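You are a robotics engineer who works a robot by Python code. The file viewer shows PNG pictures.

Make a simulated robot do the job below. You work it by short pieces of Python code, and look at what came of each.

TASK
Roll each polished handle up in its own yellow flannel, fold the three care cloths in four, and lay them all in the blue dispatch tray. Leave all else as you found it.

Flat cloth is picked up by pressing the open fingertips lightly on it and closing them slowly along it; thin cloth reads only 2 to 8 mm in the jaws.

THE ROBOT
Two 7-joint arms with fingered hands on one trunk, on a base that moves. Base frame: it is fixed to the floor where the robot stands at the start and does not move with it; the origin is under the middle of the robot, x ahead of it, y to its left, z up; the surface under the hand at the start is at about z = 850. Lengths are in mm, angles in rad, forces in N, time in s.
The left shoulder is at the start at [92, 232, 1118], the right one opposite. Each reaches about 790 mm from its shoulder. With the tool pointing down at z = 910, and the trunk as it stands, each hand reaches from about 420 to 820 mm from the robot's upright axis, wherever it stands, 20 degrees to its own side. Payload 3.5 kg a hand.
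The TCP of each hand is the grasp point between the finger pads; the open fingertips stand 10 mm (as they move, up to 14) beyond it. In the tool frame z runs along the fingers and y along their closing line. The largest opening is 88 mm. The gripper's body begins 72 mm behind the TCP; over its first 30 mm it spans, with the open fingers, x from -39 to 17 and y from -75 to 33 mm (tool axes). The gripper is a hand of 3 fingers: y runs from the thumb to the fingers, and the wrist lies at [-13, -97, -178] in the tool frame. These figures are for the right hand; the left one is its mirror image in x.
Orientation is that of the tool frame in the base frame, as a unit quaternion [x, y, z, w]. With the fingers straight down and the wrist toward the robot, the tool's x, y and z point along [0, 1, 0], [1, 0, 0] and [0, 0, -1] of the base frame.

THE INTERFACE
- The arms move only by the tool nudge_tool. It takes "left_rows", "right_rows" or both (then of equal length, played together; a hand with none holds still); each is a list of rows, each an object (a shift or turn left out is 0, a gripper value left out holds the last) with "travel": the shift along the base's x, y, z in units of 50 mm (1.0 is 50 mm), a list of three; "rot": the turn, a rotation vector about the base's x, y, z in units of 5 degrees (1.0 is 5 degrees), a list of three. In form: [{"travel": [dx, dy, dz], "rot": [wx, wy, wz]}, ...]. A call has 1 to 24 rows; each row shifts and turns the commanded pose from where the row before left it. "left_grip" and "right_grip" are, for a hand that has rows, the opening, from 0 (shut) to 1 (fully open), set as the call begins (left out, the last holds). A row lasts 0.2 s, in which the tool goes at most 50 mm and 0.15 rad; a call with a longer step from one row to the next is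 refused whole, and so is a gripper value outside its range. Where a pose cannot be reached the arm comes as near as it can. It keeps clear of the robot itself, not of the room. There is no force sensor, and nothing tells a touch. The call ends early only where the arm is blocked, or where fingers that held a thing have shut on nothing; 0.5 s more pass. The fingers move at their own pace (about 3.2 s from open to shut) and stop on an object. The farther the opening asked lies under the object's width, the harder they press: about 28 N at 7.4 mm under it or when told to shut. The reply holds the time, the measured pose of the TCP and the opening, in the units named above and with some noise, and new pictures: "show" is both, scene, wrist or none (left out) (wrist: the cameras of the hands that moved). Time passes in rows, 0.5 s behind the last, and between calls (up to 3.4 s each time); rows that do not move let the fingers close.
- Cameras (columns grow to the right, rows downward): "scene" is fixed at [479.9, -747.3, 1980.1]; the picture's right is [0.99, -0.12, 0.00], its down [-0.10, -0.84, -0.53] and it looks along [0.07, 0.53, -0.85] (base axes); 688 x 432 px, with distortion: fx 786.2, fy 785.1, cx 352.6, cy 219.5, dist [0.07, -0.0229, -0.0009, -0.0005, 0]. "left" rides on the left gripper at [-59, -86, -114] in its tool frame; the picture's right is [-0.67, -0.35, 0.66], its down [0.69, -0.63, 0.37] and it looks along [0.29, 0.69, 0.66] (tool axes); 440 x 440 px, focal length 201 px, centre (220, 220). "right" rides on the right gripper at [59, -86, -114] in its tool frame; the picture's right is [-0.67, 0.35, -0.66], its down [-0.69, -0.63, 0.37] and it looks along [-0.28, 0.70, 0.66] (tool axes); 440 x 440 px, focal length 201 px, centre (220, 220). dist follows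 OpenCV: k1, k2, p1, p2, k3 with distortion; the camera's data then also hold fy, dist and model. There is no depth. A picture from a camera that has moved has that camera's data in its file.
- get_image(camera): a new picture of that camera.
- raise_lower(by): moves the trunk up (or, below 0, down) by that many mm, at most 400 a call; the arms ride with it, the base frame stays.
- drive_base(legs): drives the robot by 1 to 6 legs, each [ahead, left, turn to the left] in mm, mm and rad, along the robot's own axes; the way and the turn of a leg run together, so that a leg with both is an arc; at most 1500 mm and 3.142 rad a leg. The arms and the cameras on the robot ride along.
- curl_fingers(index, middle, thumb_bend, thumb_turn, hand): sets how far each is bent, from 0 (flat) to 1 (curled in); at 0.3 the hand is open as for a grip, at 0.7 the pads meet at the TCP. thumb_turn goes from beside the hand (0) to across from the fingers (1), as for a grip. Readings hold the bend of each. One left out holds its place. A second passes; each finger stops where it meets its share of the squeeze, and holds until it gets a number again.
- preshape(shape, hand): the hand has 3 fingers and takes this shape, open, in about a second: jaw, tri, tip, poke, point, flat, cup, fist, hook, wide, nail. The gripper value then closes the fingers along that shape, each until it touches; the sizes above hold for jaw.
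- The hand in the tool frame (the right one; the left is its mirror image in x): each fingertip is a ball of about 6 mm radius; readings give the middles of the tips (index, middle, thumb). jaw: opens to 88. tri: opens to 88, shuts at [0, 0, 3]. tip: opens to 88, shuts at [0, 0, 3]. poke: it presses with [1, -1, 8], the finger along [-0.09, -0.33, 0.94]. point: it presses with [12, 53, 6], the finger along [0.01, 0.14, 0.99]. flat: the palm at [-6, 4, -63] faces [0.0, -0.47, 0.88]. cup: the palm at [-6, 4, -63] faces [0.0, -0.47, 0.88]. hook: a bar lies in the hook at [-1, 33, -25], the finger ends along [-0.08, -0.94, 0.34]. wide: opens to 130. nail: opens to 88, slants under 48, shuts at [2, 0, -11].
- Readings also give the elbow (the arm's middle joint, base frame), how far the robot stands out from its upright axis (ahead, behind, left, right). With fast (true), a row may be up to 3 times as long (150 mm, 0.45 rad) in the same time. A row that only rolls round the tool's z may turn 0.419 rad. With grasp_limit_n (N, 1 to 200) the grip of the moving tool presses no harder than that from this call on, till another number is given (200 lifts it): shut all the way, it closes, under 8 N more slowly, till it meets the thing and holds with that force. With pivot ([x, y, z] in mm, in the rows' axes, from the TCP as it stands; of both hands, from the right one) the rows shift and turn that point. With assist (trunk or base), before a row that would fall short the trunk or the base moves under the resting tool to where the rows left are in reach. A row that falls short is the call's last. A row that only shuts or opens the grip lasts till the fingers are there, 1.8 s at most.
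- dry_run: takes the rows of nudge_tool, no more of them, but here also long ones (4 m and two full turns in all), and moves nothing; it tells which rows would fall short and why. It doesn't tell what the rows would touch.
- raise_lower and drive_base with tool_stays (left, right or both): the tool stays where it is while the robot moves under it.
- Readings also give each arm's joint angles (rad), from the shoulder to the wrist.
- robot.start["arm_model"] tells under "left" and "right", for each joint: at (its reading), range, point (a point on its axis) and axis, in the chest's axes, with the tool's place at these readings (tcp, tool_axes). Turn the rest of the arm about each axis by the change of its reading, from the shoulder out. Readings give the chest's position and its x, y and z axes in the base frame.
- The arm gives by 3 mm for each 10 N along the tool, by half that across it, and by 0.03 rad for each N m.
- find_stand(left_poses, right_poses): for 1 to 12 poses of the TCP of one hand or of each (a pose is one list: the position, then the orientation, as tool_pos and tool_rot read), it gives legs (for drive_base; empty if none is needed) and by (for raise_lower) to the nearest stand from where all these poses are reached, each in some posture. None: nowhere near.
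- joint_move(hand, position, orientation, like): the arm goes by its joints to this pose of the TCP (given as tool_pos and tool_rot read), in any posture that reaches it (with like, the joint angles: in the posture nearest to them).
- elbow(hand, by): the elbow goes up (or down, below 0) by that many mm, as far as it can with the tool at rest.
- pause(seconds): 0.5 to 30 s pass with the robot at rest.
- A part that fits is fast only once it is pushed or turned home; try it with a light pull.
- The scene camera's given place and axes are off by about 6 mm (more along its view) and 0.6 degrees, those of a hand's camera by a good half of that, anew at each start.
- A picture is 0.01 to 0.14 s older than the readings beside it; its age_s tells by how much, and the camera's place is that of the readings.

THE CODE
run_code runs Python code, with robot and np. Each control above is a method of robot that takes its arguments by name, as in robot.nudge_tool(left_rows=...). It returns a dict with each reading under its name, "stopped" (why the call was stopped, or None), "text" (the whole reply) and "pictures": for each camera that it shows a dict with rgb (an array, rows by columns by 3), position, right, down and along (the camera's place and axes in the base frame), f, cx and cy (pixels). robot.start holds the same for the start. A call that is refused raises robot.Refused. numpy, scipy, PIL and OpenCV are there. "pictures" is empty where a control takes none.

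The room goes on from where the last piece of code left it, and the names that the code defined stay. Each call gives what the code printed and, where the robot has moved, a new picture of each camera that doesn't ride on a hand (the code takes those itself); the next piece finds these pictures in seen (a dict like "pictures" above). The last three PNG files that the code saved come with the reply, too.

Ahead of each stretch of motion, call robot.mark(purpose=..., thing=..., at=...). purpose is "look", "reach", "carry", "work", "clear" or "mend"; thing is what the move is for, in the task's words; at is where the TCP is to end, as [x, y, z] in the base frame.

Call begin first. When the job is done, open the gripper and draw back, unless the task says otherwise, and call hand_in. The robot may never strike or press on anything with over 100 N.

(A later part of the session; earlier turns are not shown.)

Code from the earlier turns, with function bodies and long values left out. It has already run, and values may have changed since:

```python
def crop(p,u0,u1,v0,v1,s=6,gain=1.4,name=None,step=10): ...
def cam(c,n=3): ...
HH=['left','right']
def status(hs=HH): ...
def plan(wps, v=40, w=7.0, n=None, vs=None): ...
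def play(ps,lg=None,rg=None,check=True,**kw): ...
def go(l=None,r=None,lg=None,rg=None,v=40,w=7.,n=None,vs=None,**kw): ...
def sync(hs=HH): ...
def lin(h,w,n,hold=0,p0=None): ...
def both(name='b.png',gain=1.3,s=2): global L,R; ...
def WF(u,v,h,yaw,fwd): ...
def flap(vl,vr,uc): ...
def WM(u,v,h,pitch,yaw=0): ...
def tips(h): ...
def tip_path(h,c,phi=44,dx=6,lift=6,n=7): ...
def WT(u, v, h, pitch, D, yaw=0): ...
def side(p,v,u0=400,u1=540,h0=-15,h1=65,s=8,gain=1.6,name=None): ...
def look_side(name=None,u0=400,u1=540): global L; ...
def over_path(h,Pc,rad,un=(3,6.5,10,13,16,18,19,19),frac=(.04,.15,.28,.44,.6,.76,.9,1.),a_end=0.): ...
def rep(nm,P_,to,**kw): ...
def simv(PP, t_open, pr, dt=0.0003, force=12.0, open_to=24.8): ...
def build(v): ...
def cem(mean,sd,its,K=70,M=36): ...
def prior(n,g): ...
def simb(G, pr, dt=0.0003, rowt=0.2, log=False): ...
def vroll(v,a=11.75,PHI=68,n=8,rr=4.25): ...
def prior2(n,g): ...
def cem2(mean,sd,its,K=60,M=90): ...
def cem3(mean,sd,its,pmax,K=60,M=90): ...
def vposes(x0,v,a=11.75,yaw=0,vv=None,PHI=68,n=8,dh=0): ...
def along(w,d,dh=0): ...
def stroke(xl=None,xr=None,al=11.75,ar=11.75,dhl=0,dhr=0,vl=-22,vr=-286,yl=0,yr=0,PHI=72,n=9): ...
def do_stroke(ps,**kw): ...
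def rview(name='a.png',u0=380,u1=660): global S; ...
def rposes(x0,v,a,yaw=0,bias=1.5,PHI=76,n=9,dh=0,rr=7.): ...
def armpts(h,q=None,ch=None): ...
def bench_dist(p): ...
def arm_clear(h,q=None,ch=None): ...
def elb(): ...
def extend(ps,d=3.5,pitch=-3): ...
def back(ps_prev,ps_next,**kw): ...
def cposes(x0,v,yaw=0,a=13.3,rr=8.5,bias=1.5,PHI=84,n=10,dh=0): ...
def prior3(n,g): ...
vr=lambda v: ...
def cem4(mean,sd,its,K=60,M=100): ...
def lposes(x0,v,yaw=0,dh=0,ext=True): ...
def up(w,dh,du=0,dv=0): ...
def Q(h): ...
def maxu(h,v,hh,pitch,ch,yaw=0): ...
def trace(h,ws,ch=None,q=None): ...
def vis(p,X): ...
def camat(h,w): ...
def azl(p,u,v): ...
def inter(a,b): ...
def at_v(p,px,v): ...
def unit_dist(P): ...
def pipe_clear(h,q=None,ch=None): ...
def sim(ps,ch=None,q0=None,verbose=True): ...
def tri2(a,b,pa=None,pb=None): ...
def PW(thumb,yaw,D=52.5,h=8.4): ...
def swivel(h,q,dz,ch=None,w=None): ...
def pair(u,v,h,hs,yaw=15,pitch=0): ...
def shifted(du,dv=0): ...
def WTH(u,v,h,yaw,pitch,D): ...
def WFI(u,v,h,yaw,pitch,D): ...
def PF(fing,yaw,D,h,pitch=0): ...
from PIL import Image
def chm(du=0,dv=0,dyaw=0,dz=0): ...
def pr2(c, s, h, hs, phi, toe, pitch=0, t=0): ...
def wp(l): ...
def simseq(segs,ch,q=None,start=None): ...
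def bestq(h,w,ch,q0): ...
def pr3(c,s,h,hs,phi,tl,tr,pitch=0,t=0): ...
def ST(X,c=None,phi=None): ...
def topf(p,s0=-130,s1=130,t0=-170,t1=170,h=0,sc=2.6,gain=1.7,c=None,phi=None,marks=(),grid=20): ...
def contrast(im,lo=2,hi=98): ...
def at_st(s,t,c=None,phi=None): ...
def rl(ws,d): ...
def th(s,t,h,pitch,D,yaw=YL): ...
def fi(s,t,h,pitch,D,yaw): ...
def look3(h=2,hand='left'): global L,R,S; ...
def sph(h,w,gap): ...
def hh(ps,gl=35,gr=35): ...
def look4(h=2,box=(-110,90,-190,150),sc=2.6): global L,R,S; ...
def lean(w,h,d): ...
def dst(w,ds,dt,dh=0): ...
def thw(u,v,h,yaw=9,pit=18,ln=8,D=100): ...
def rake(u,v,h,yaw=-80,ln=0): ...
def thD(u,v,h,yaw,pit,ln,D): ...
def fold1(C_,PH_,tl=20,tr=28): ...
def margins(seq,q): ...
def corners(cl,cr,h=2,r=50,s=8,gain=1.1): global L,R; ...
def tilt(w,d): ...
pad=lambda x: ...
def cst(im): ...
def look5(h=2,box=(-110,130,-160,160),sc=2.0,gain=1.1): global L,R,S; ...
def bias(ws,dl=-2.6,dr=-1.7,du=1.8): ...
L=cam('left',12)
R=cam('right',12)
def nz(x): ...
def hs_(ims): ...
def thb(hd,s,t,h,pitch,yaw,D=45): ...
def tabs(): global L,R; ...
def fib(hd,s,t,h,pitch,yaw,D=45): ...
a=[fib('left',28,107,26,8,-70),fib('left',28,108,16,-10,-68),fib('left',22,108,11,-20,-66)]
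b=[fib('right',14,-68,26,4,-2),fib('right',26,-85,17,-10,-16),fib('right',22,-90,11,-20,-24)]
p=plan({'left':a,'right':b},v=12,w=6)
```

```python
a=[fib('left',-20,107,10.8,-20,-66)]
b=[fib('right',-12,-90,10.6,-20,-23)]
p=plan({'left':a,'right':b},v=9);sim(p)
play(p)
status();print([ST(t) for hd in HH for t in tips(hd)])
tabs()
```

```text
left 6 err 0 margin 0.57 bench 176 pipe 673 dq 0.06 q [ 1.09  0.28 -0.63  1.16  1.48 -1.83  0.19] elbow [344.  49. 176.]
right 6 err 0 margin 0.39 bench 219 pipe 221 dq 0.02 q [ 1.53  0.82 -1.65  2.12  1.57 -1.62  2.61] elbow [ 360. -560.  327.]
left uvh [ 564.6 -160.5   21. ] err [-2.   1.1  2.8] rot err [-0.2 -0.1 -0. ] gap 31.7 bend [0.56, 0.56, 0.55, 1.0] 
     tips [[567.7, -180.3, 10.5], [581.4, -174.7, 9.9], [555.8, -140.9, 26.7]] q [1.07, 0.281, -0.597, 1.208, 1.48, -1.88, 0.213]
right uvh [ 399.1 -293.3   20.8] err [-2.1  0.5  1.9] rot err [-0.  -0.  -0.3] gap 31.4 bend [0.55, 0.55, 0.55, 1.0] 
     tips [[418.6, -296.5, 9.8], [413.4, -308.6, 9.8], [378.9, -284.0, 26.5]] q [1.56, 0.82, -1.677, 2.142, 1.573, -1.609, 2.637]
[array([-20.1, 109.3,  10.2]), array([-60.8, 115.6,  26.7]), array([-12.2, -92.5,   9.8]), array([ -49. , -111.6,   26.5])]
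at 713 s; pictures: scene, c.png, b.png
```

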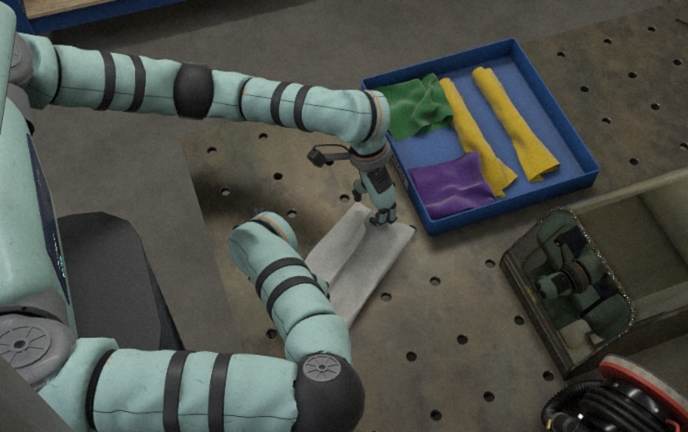

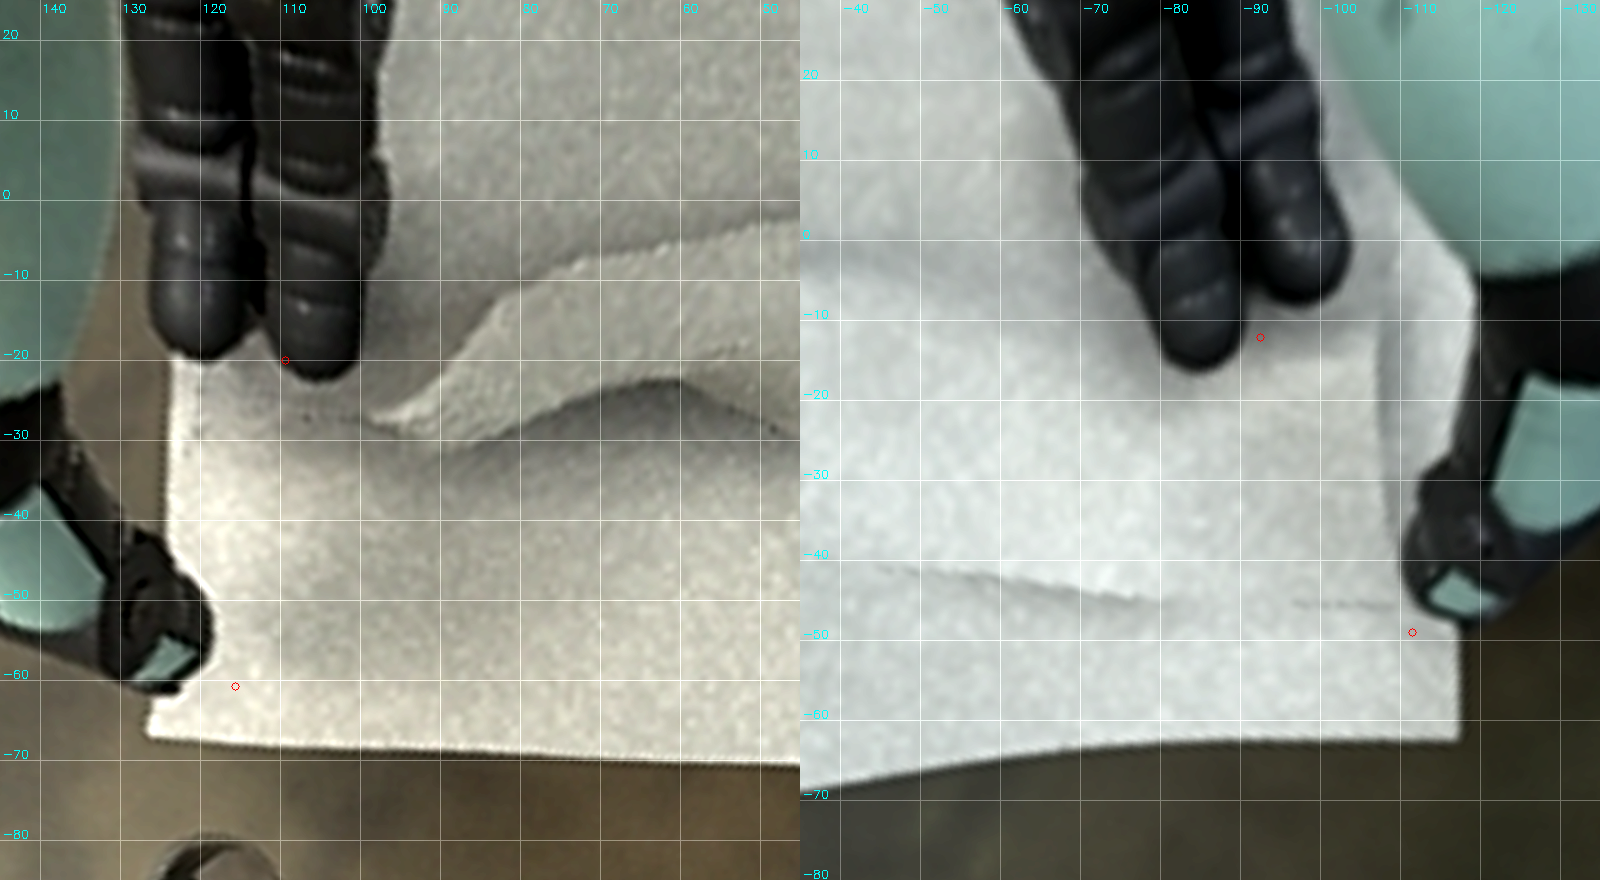

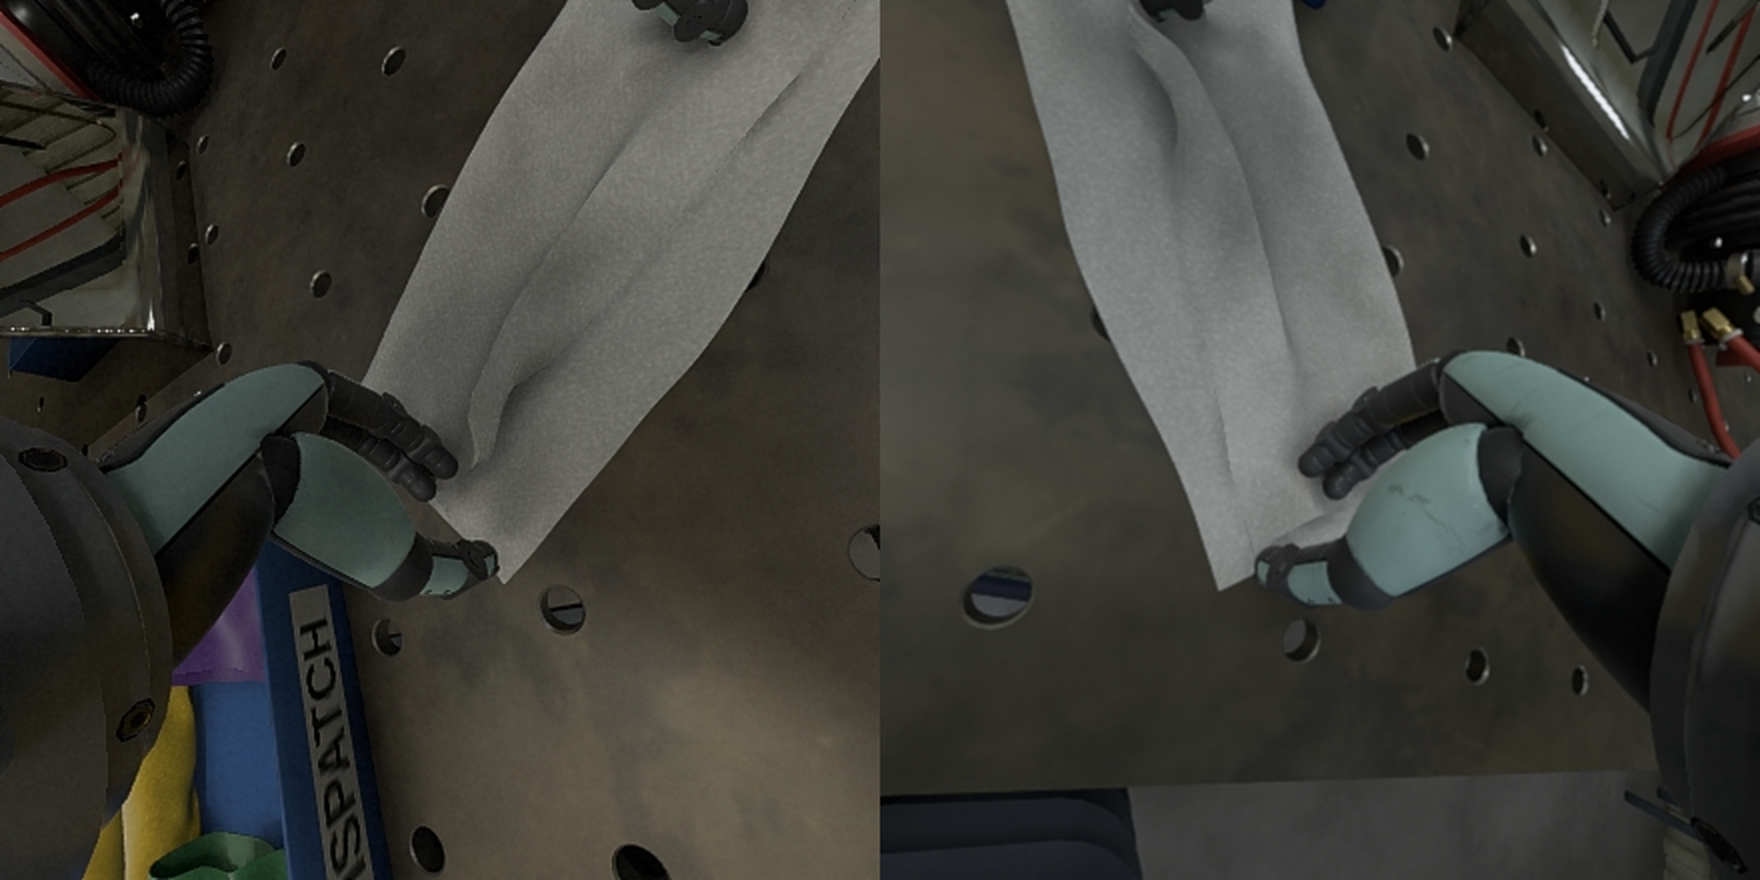

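```python
L=cam('left',24);R=cam('right',16);S=cam('scene',16)
a=crop(L,185,300,160,300,s=7,gain=1.0)
def nz2(x,lo=25,hi=99.7):
    g=x.astype(float).mean(2);m=g>0.6*np.percentile(g,80);a_,b_=np.percentile(g[m],[2,hi]);return np.stack([np.clip((g-a_)/(b_-a_)*230+20,0,255)]*3,-1).astype(np.uint8)
b=crop(R,100,190,0,110,s=9,gain=1.0)
Image.fromarray(hs_([nz2(a),nz2(b)])).save('a.png')
Image.fromarray(nz2(crop(S,300,425,195,300,s=9,gain=1.0))).save('b2.png')
```

```text
at 713 s; pictures: a.png, b2.png
```

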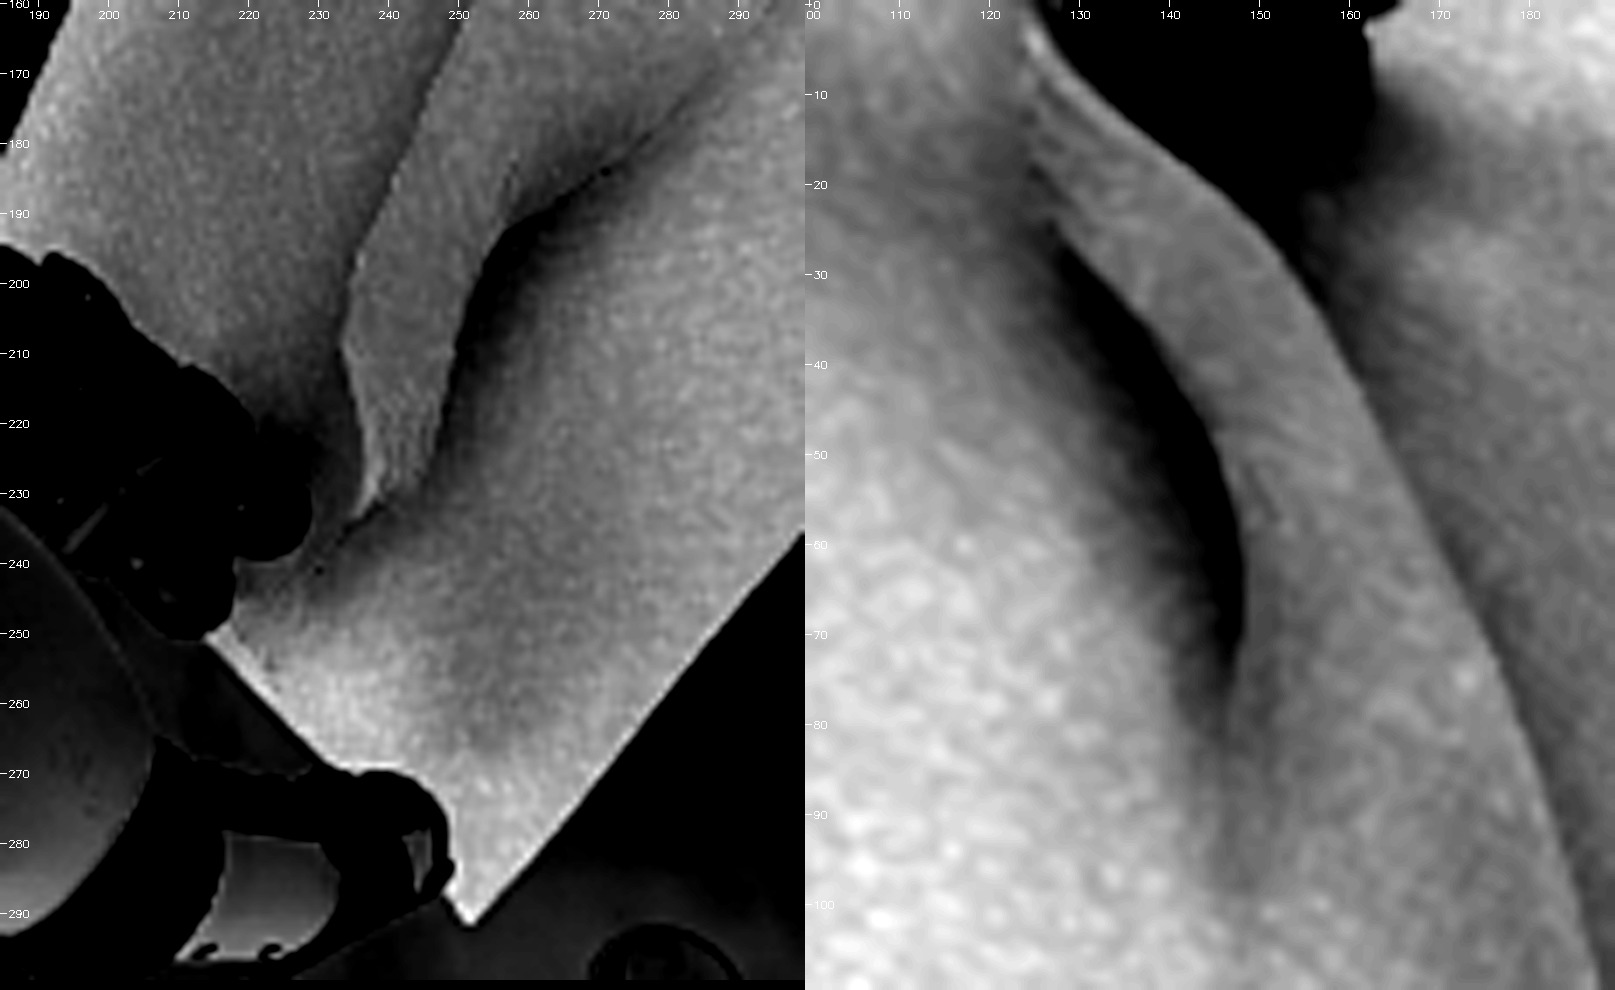

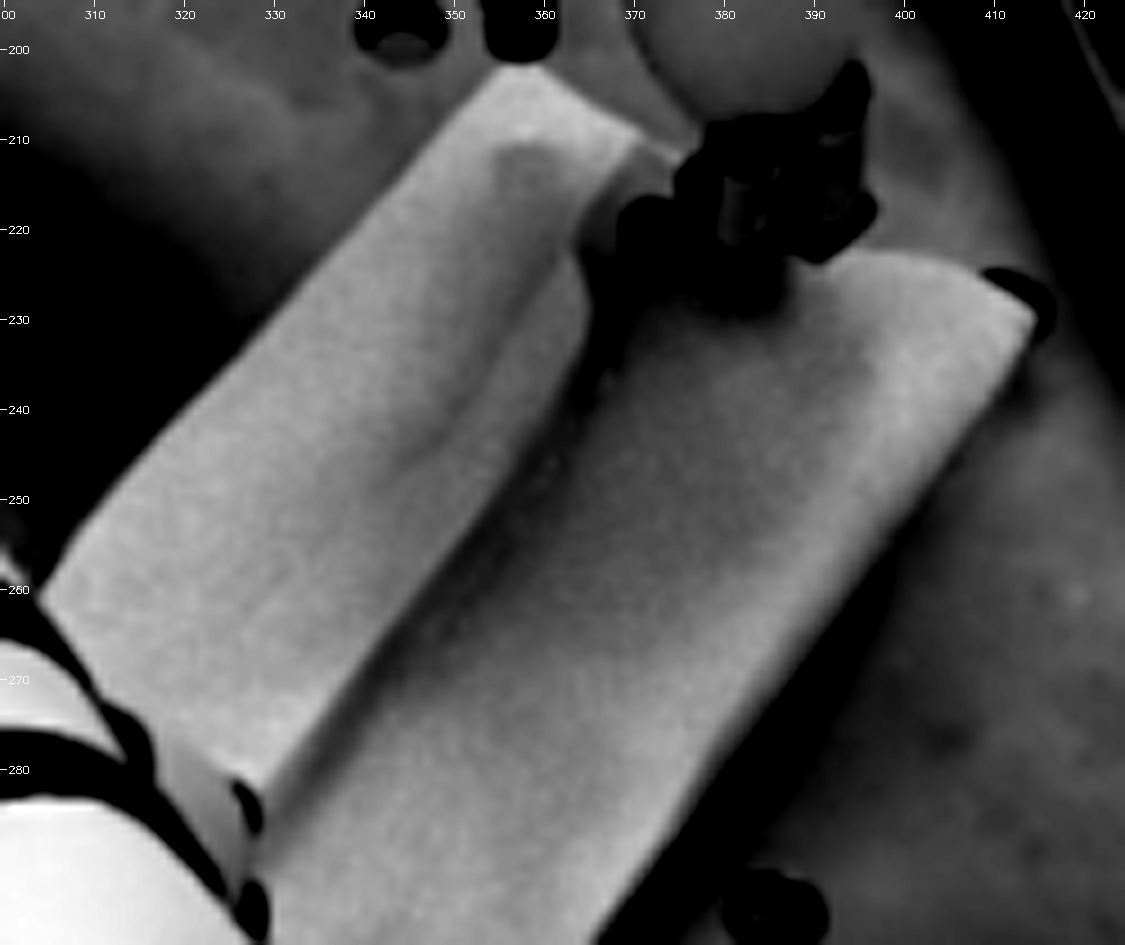

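```python
a=[fib('left',-6,107,10.6,-12,-66),fib('left',6,106,10.8,0,-66)]
robot.mark(purpose='mend',thing='white care cloth (top left corner)',at=[float(x) for x in a[-1][0]])
go(a,v=8,w=5)
status(['left']);print([ST(t) for t in tips('left')])
tabs()
a_=crop(L,185,300,160,300,s=7,gain=1.0);b_=crop(R,100,190,0,110,s=9,gain=1.0)
Image.fromarray(hs_([nz2(a_),nz2(b_)])).save('a.png')
```

```text
left uvh [ 578.2 -179.7   13.8] err [-2.   1.5  3.1] rot err [ 0.1 -0.1  0. ] gap 31.7 bend [0.56, 0.56, 0.55, 1.0] 
     tips [[582.3, -201.7, 10.5], [596.1, -196.2, 10.1], [569.1, -159.5, 11.9]] q [0.911, 0.293, -0.475, 1.314, 1.384, -1.531, -0.052]
[array([  5.8, 108.5,  10.3]), array([-37.9, 115.4,  11.9])]
at 715 s; pictures: scene, c.png, b.png, a.png
```

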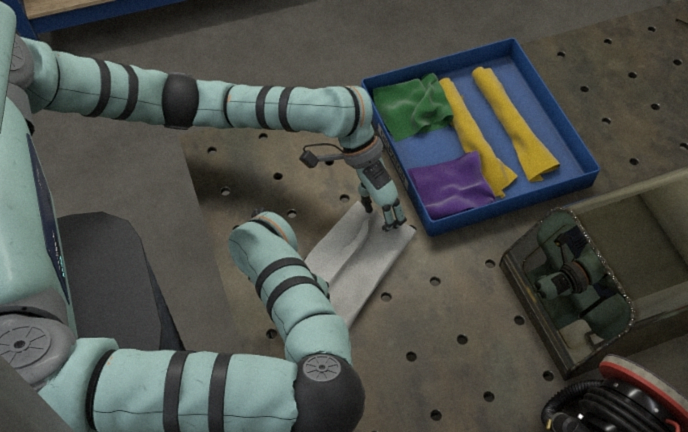

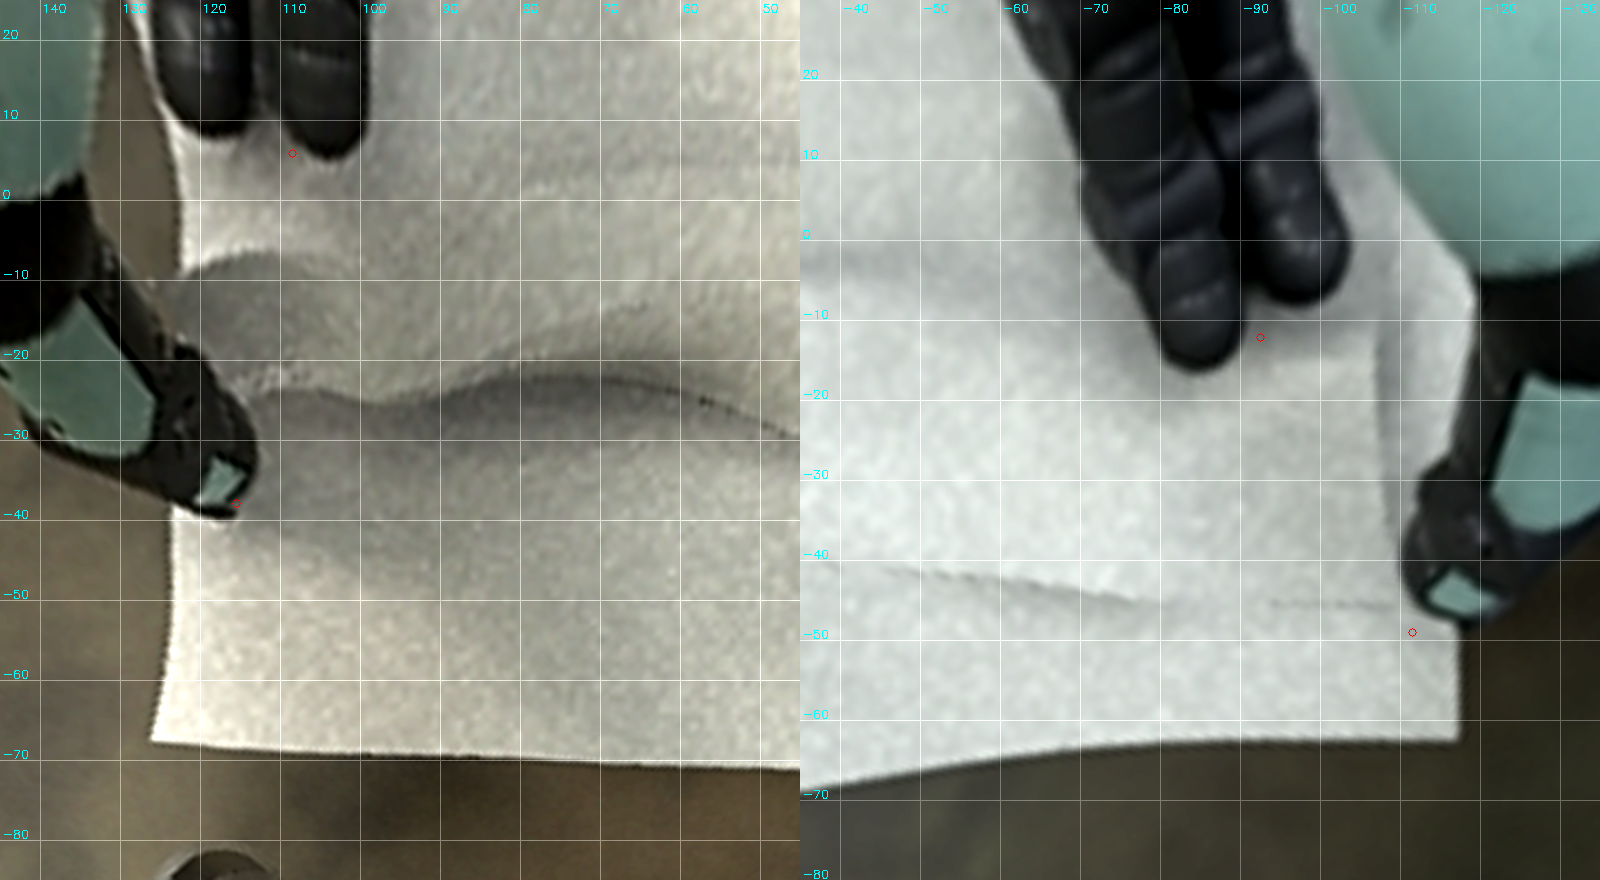

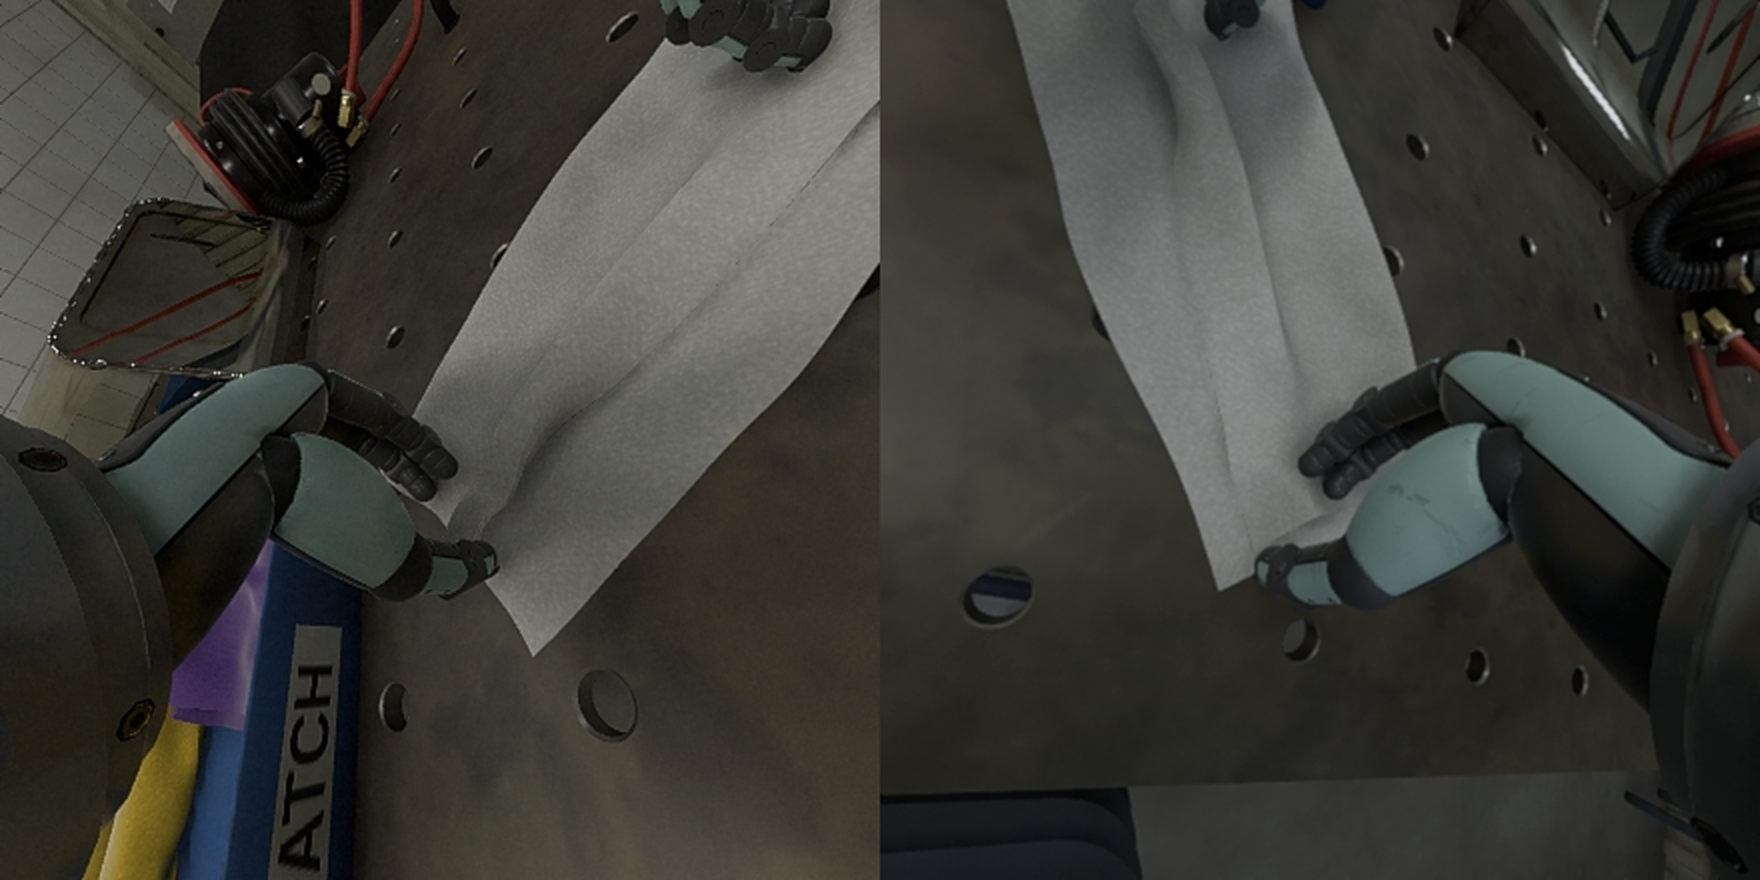

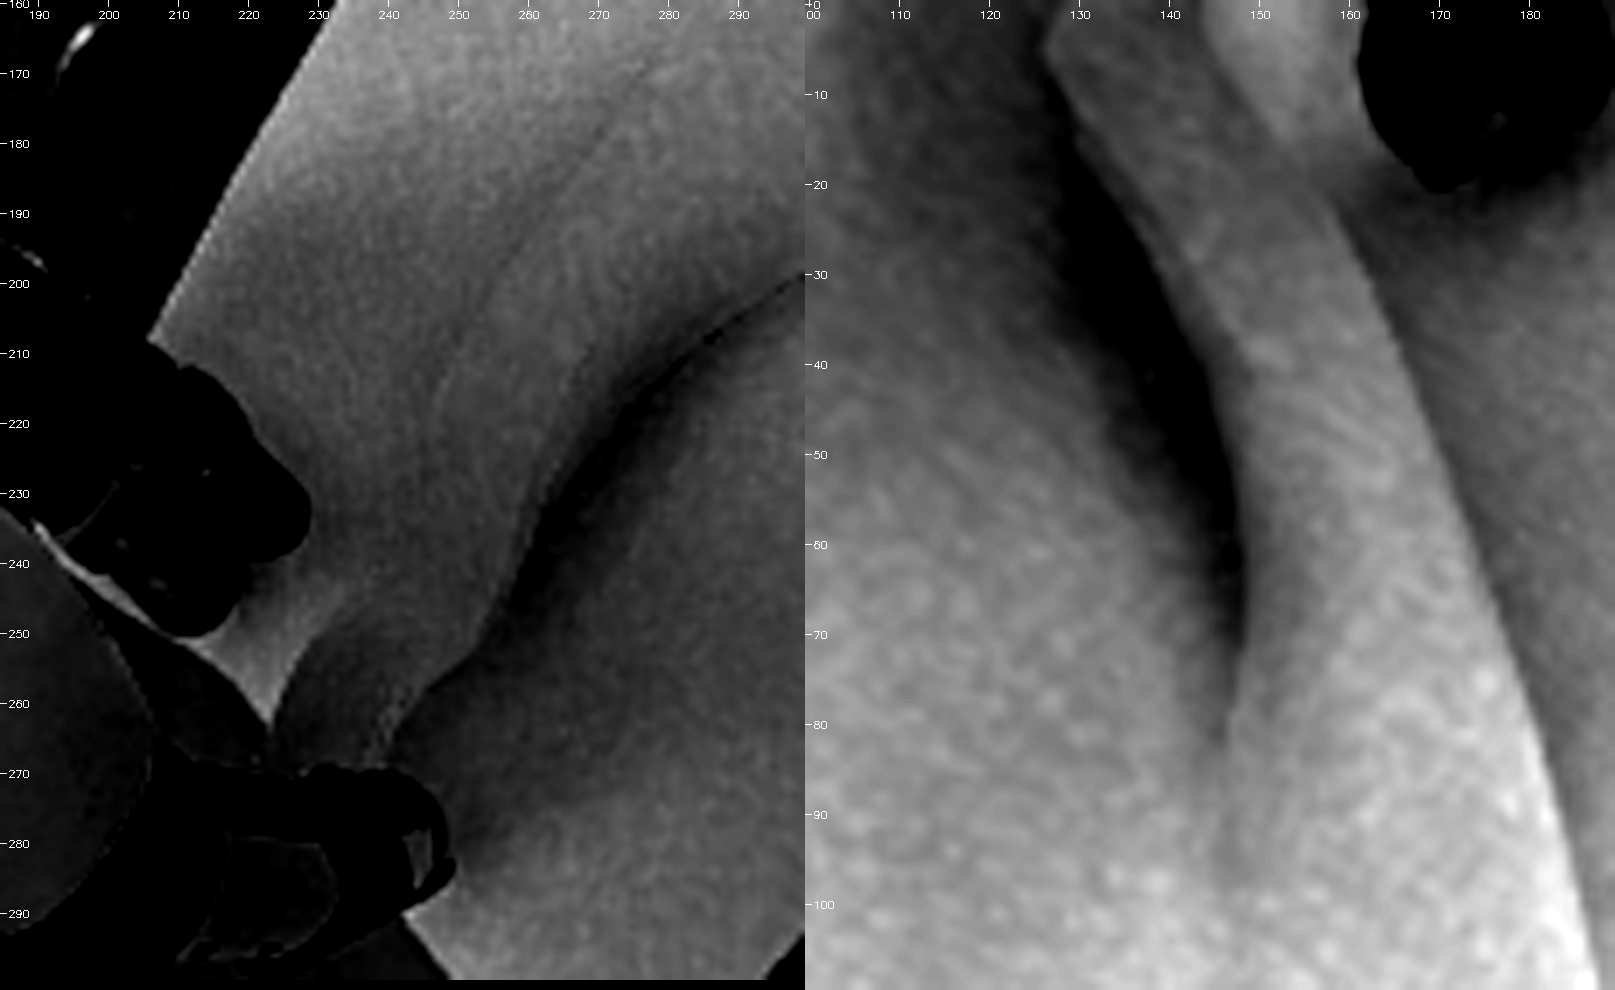

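```python
a0=thb('left',-40,114,5.6,1.5,-64,45)
go([a0],v=5)
status(['left']);print([ST(t) for t in tips('left')])
a1=thb('left',-40,114,4.9,1.0,-64,92)
play({'left':lin('left',a1,9,1)},88,None,grasp_limit_n=200)
status(['left']);print([ST(t) for t in tips('left')])
tabs()
a_=crop(L,185,330,160,350,s=5,gain=1.0);b_=crop(R,100,190,0,110,s=9,gain=1.0)
Image.fromarray(hs_([nz2(a_),nz2(b_)])).save('a.png')
```

```text
left uvh [ 576.3 -179.1   10.3] err [-2.2  0.9  4.2] rot err [-0.2 -0.2 -0.3] gap 32.0 bend [0.56, 0.56, 0.55, 1.0] 
     tips [[581.2, -201.1, 7.7], [593.6, -195.2, 7.8], [566.7, -159.3, 7.7]] q [0.878, 0.295, -0.468, 1.344, 1.354, -1.492, -0.047]
[array([  4.1, 107.5,   7.7]), array([-39.5, 113.6,   7.7])]
left uvh [ 586.5 -199.5    8.8] err [-2.4  1.6  3.2] rot err [-0.1 -0.5 -0.3] gap 80.9 bend [0.31, 0.31, 0.35, 0.97] 
     tips [[602.8, -246.0, 8.0], [617.0, -239.9, 6.8], [564.7, -154.3, 6.7]] q [0.93, 0.246, -0.482, 1.251, 1.321, -1.454, -0.068]
[array([53.6, 99.4,  7.4]), array([-44.7, 114.9,   6.7])]
at 720 s; pictures: scene, c.png, b.png, a.png
```

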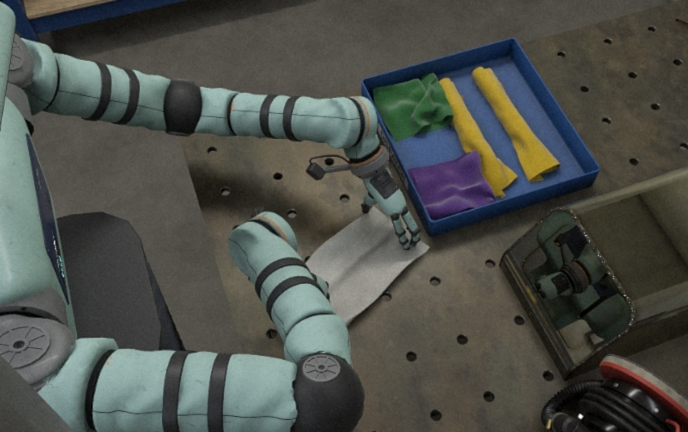

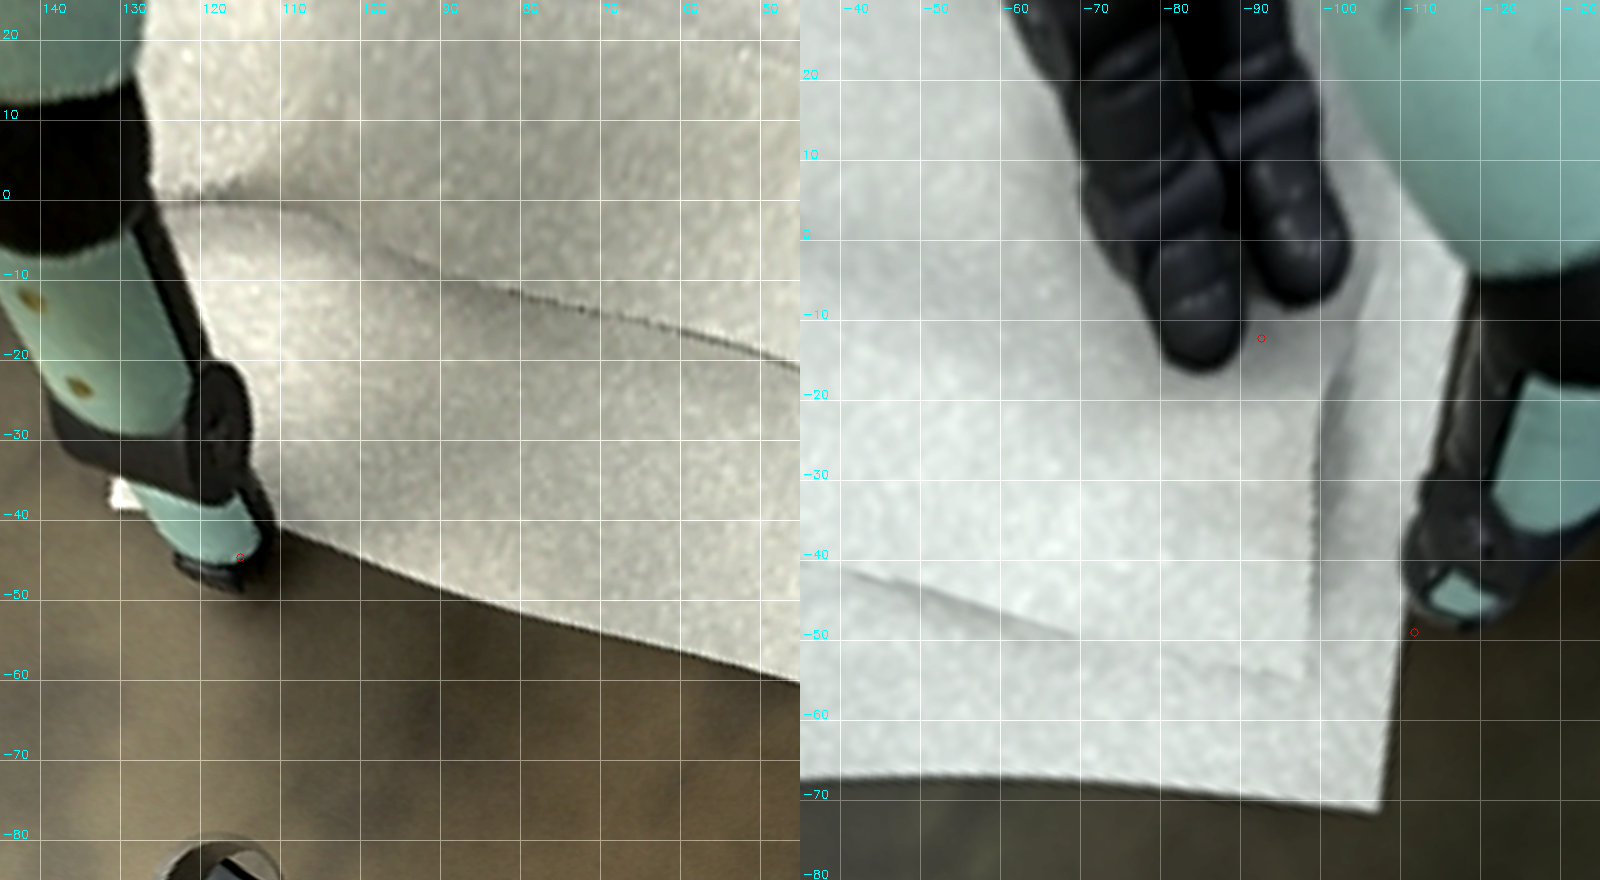

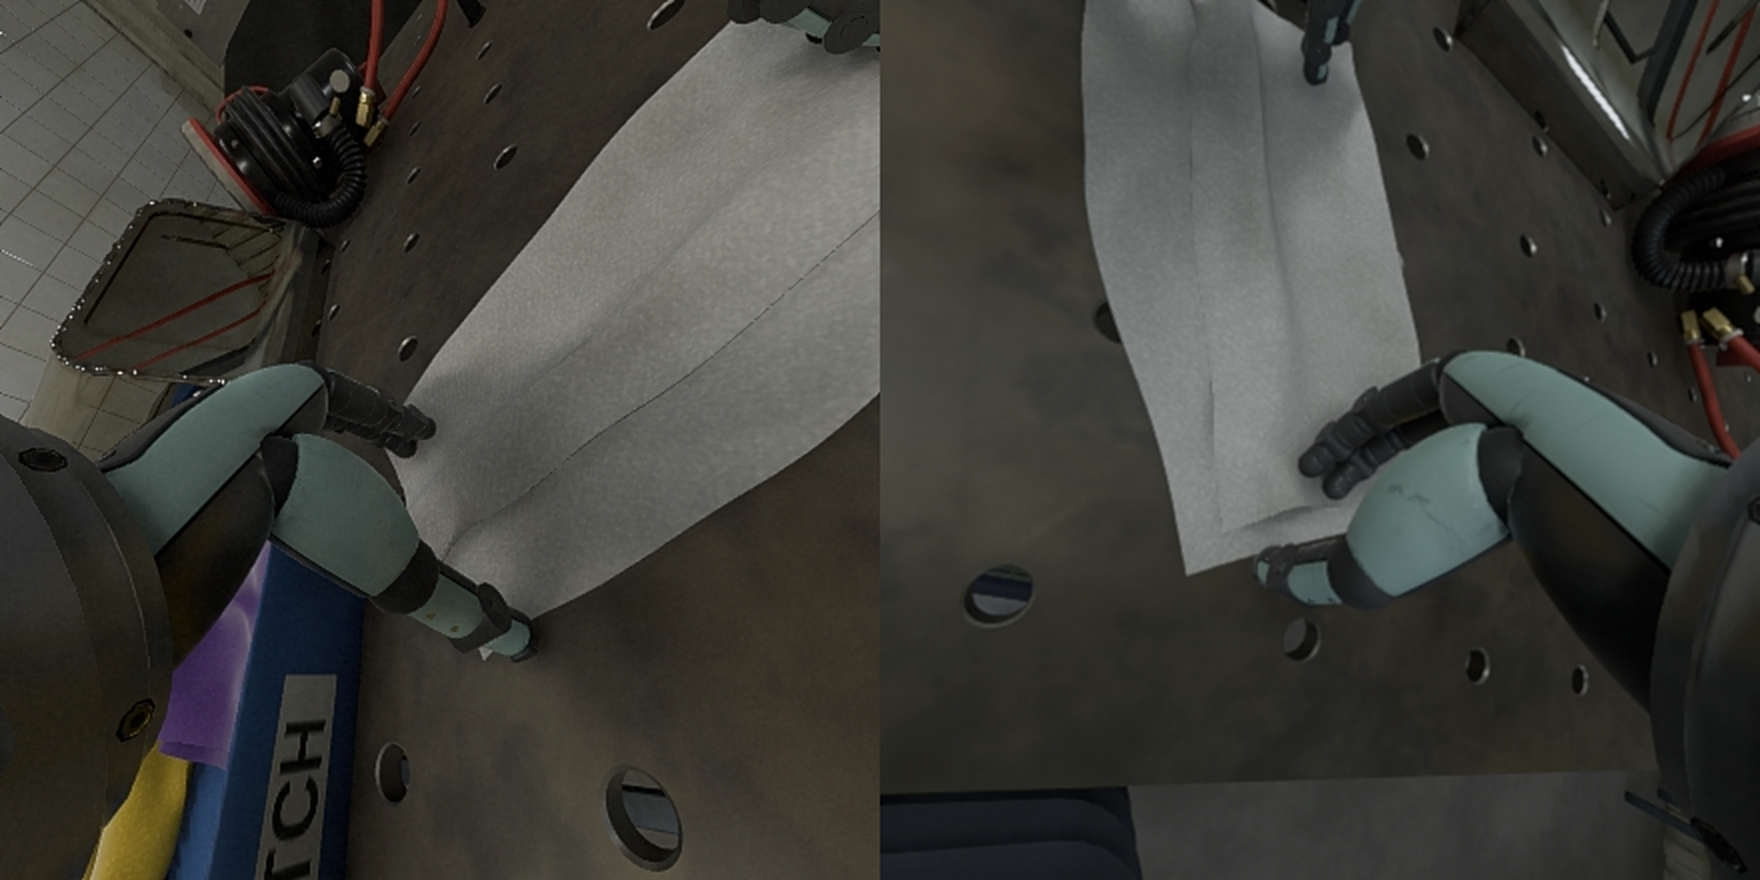

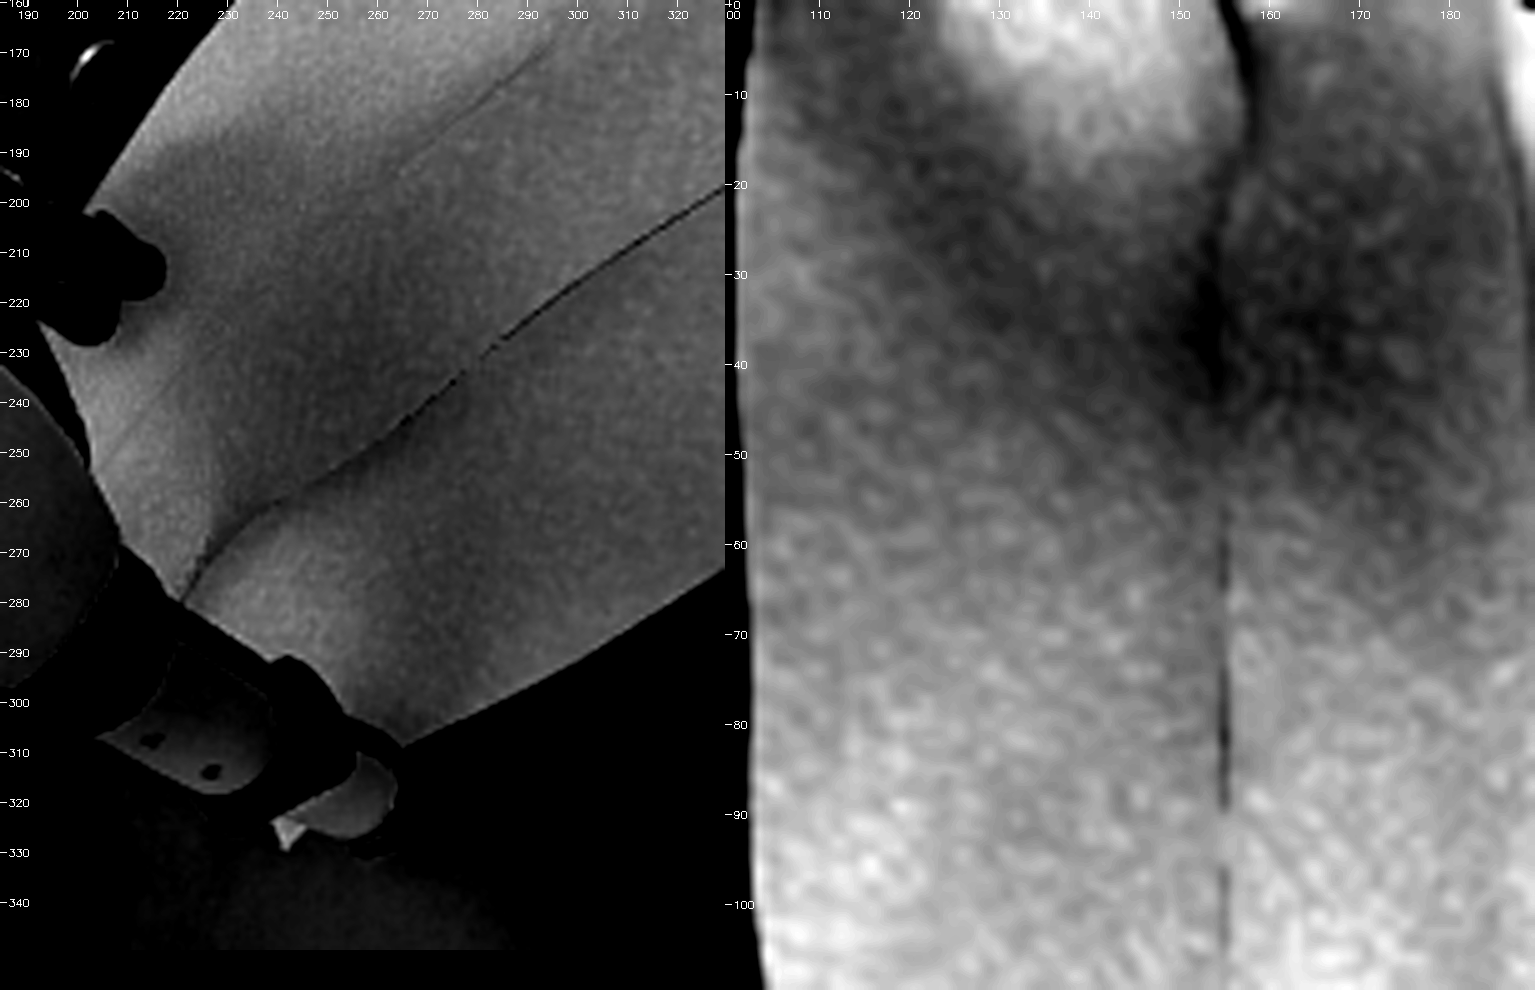

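```python
L=cam('left',12);R=cam('right',12);S=cam('scene',12)
mk_=[ST(t)[:2] for hd in HH for t in tips(hd)]
k=dict(h=3,s0=-90,s1=110,t0=-140,t1=160,marks=mk_,sc=3.2,gain=1.0)
ims=[nz2(topf(x,**k)) for x in (L,R,S)]
Image.fromarray(np.vstack([np.hstack(ims[:2]),np.hstack([ims[2],topf(S,**k)])])).save('c.png')
```

```text
at 721 s; pictures: c.png
```

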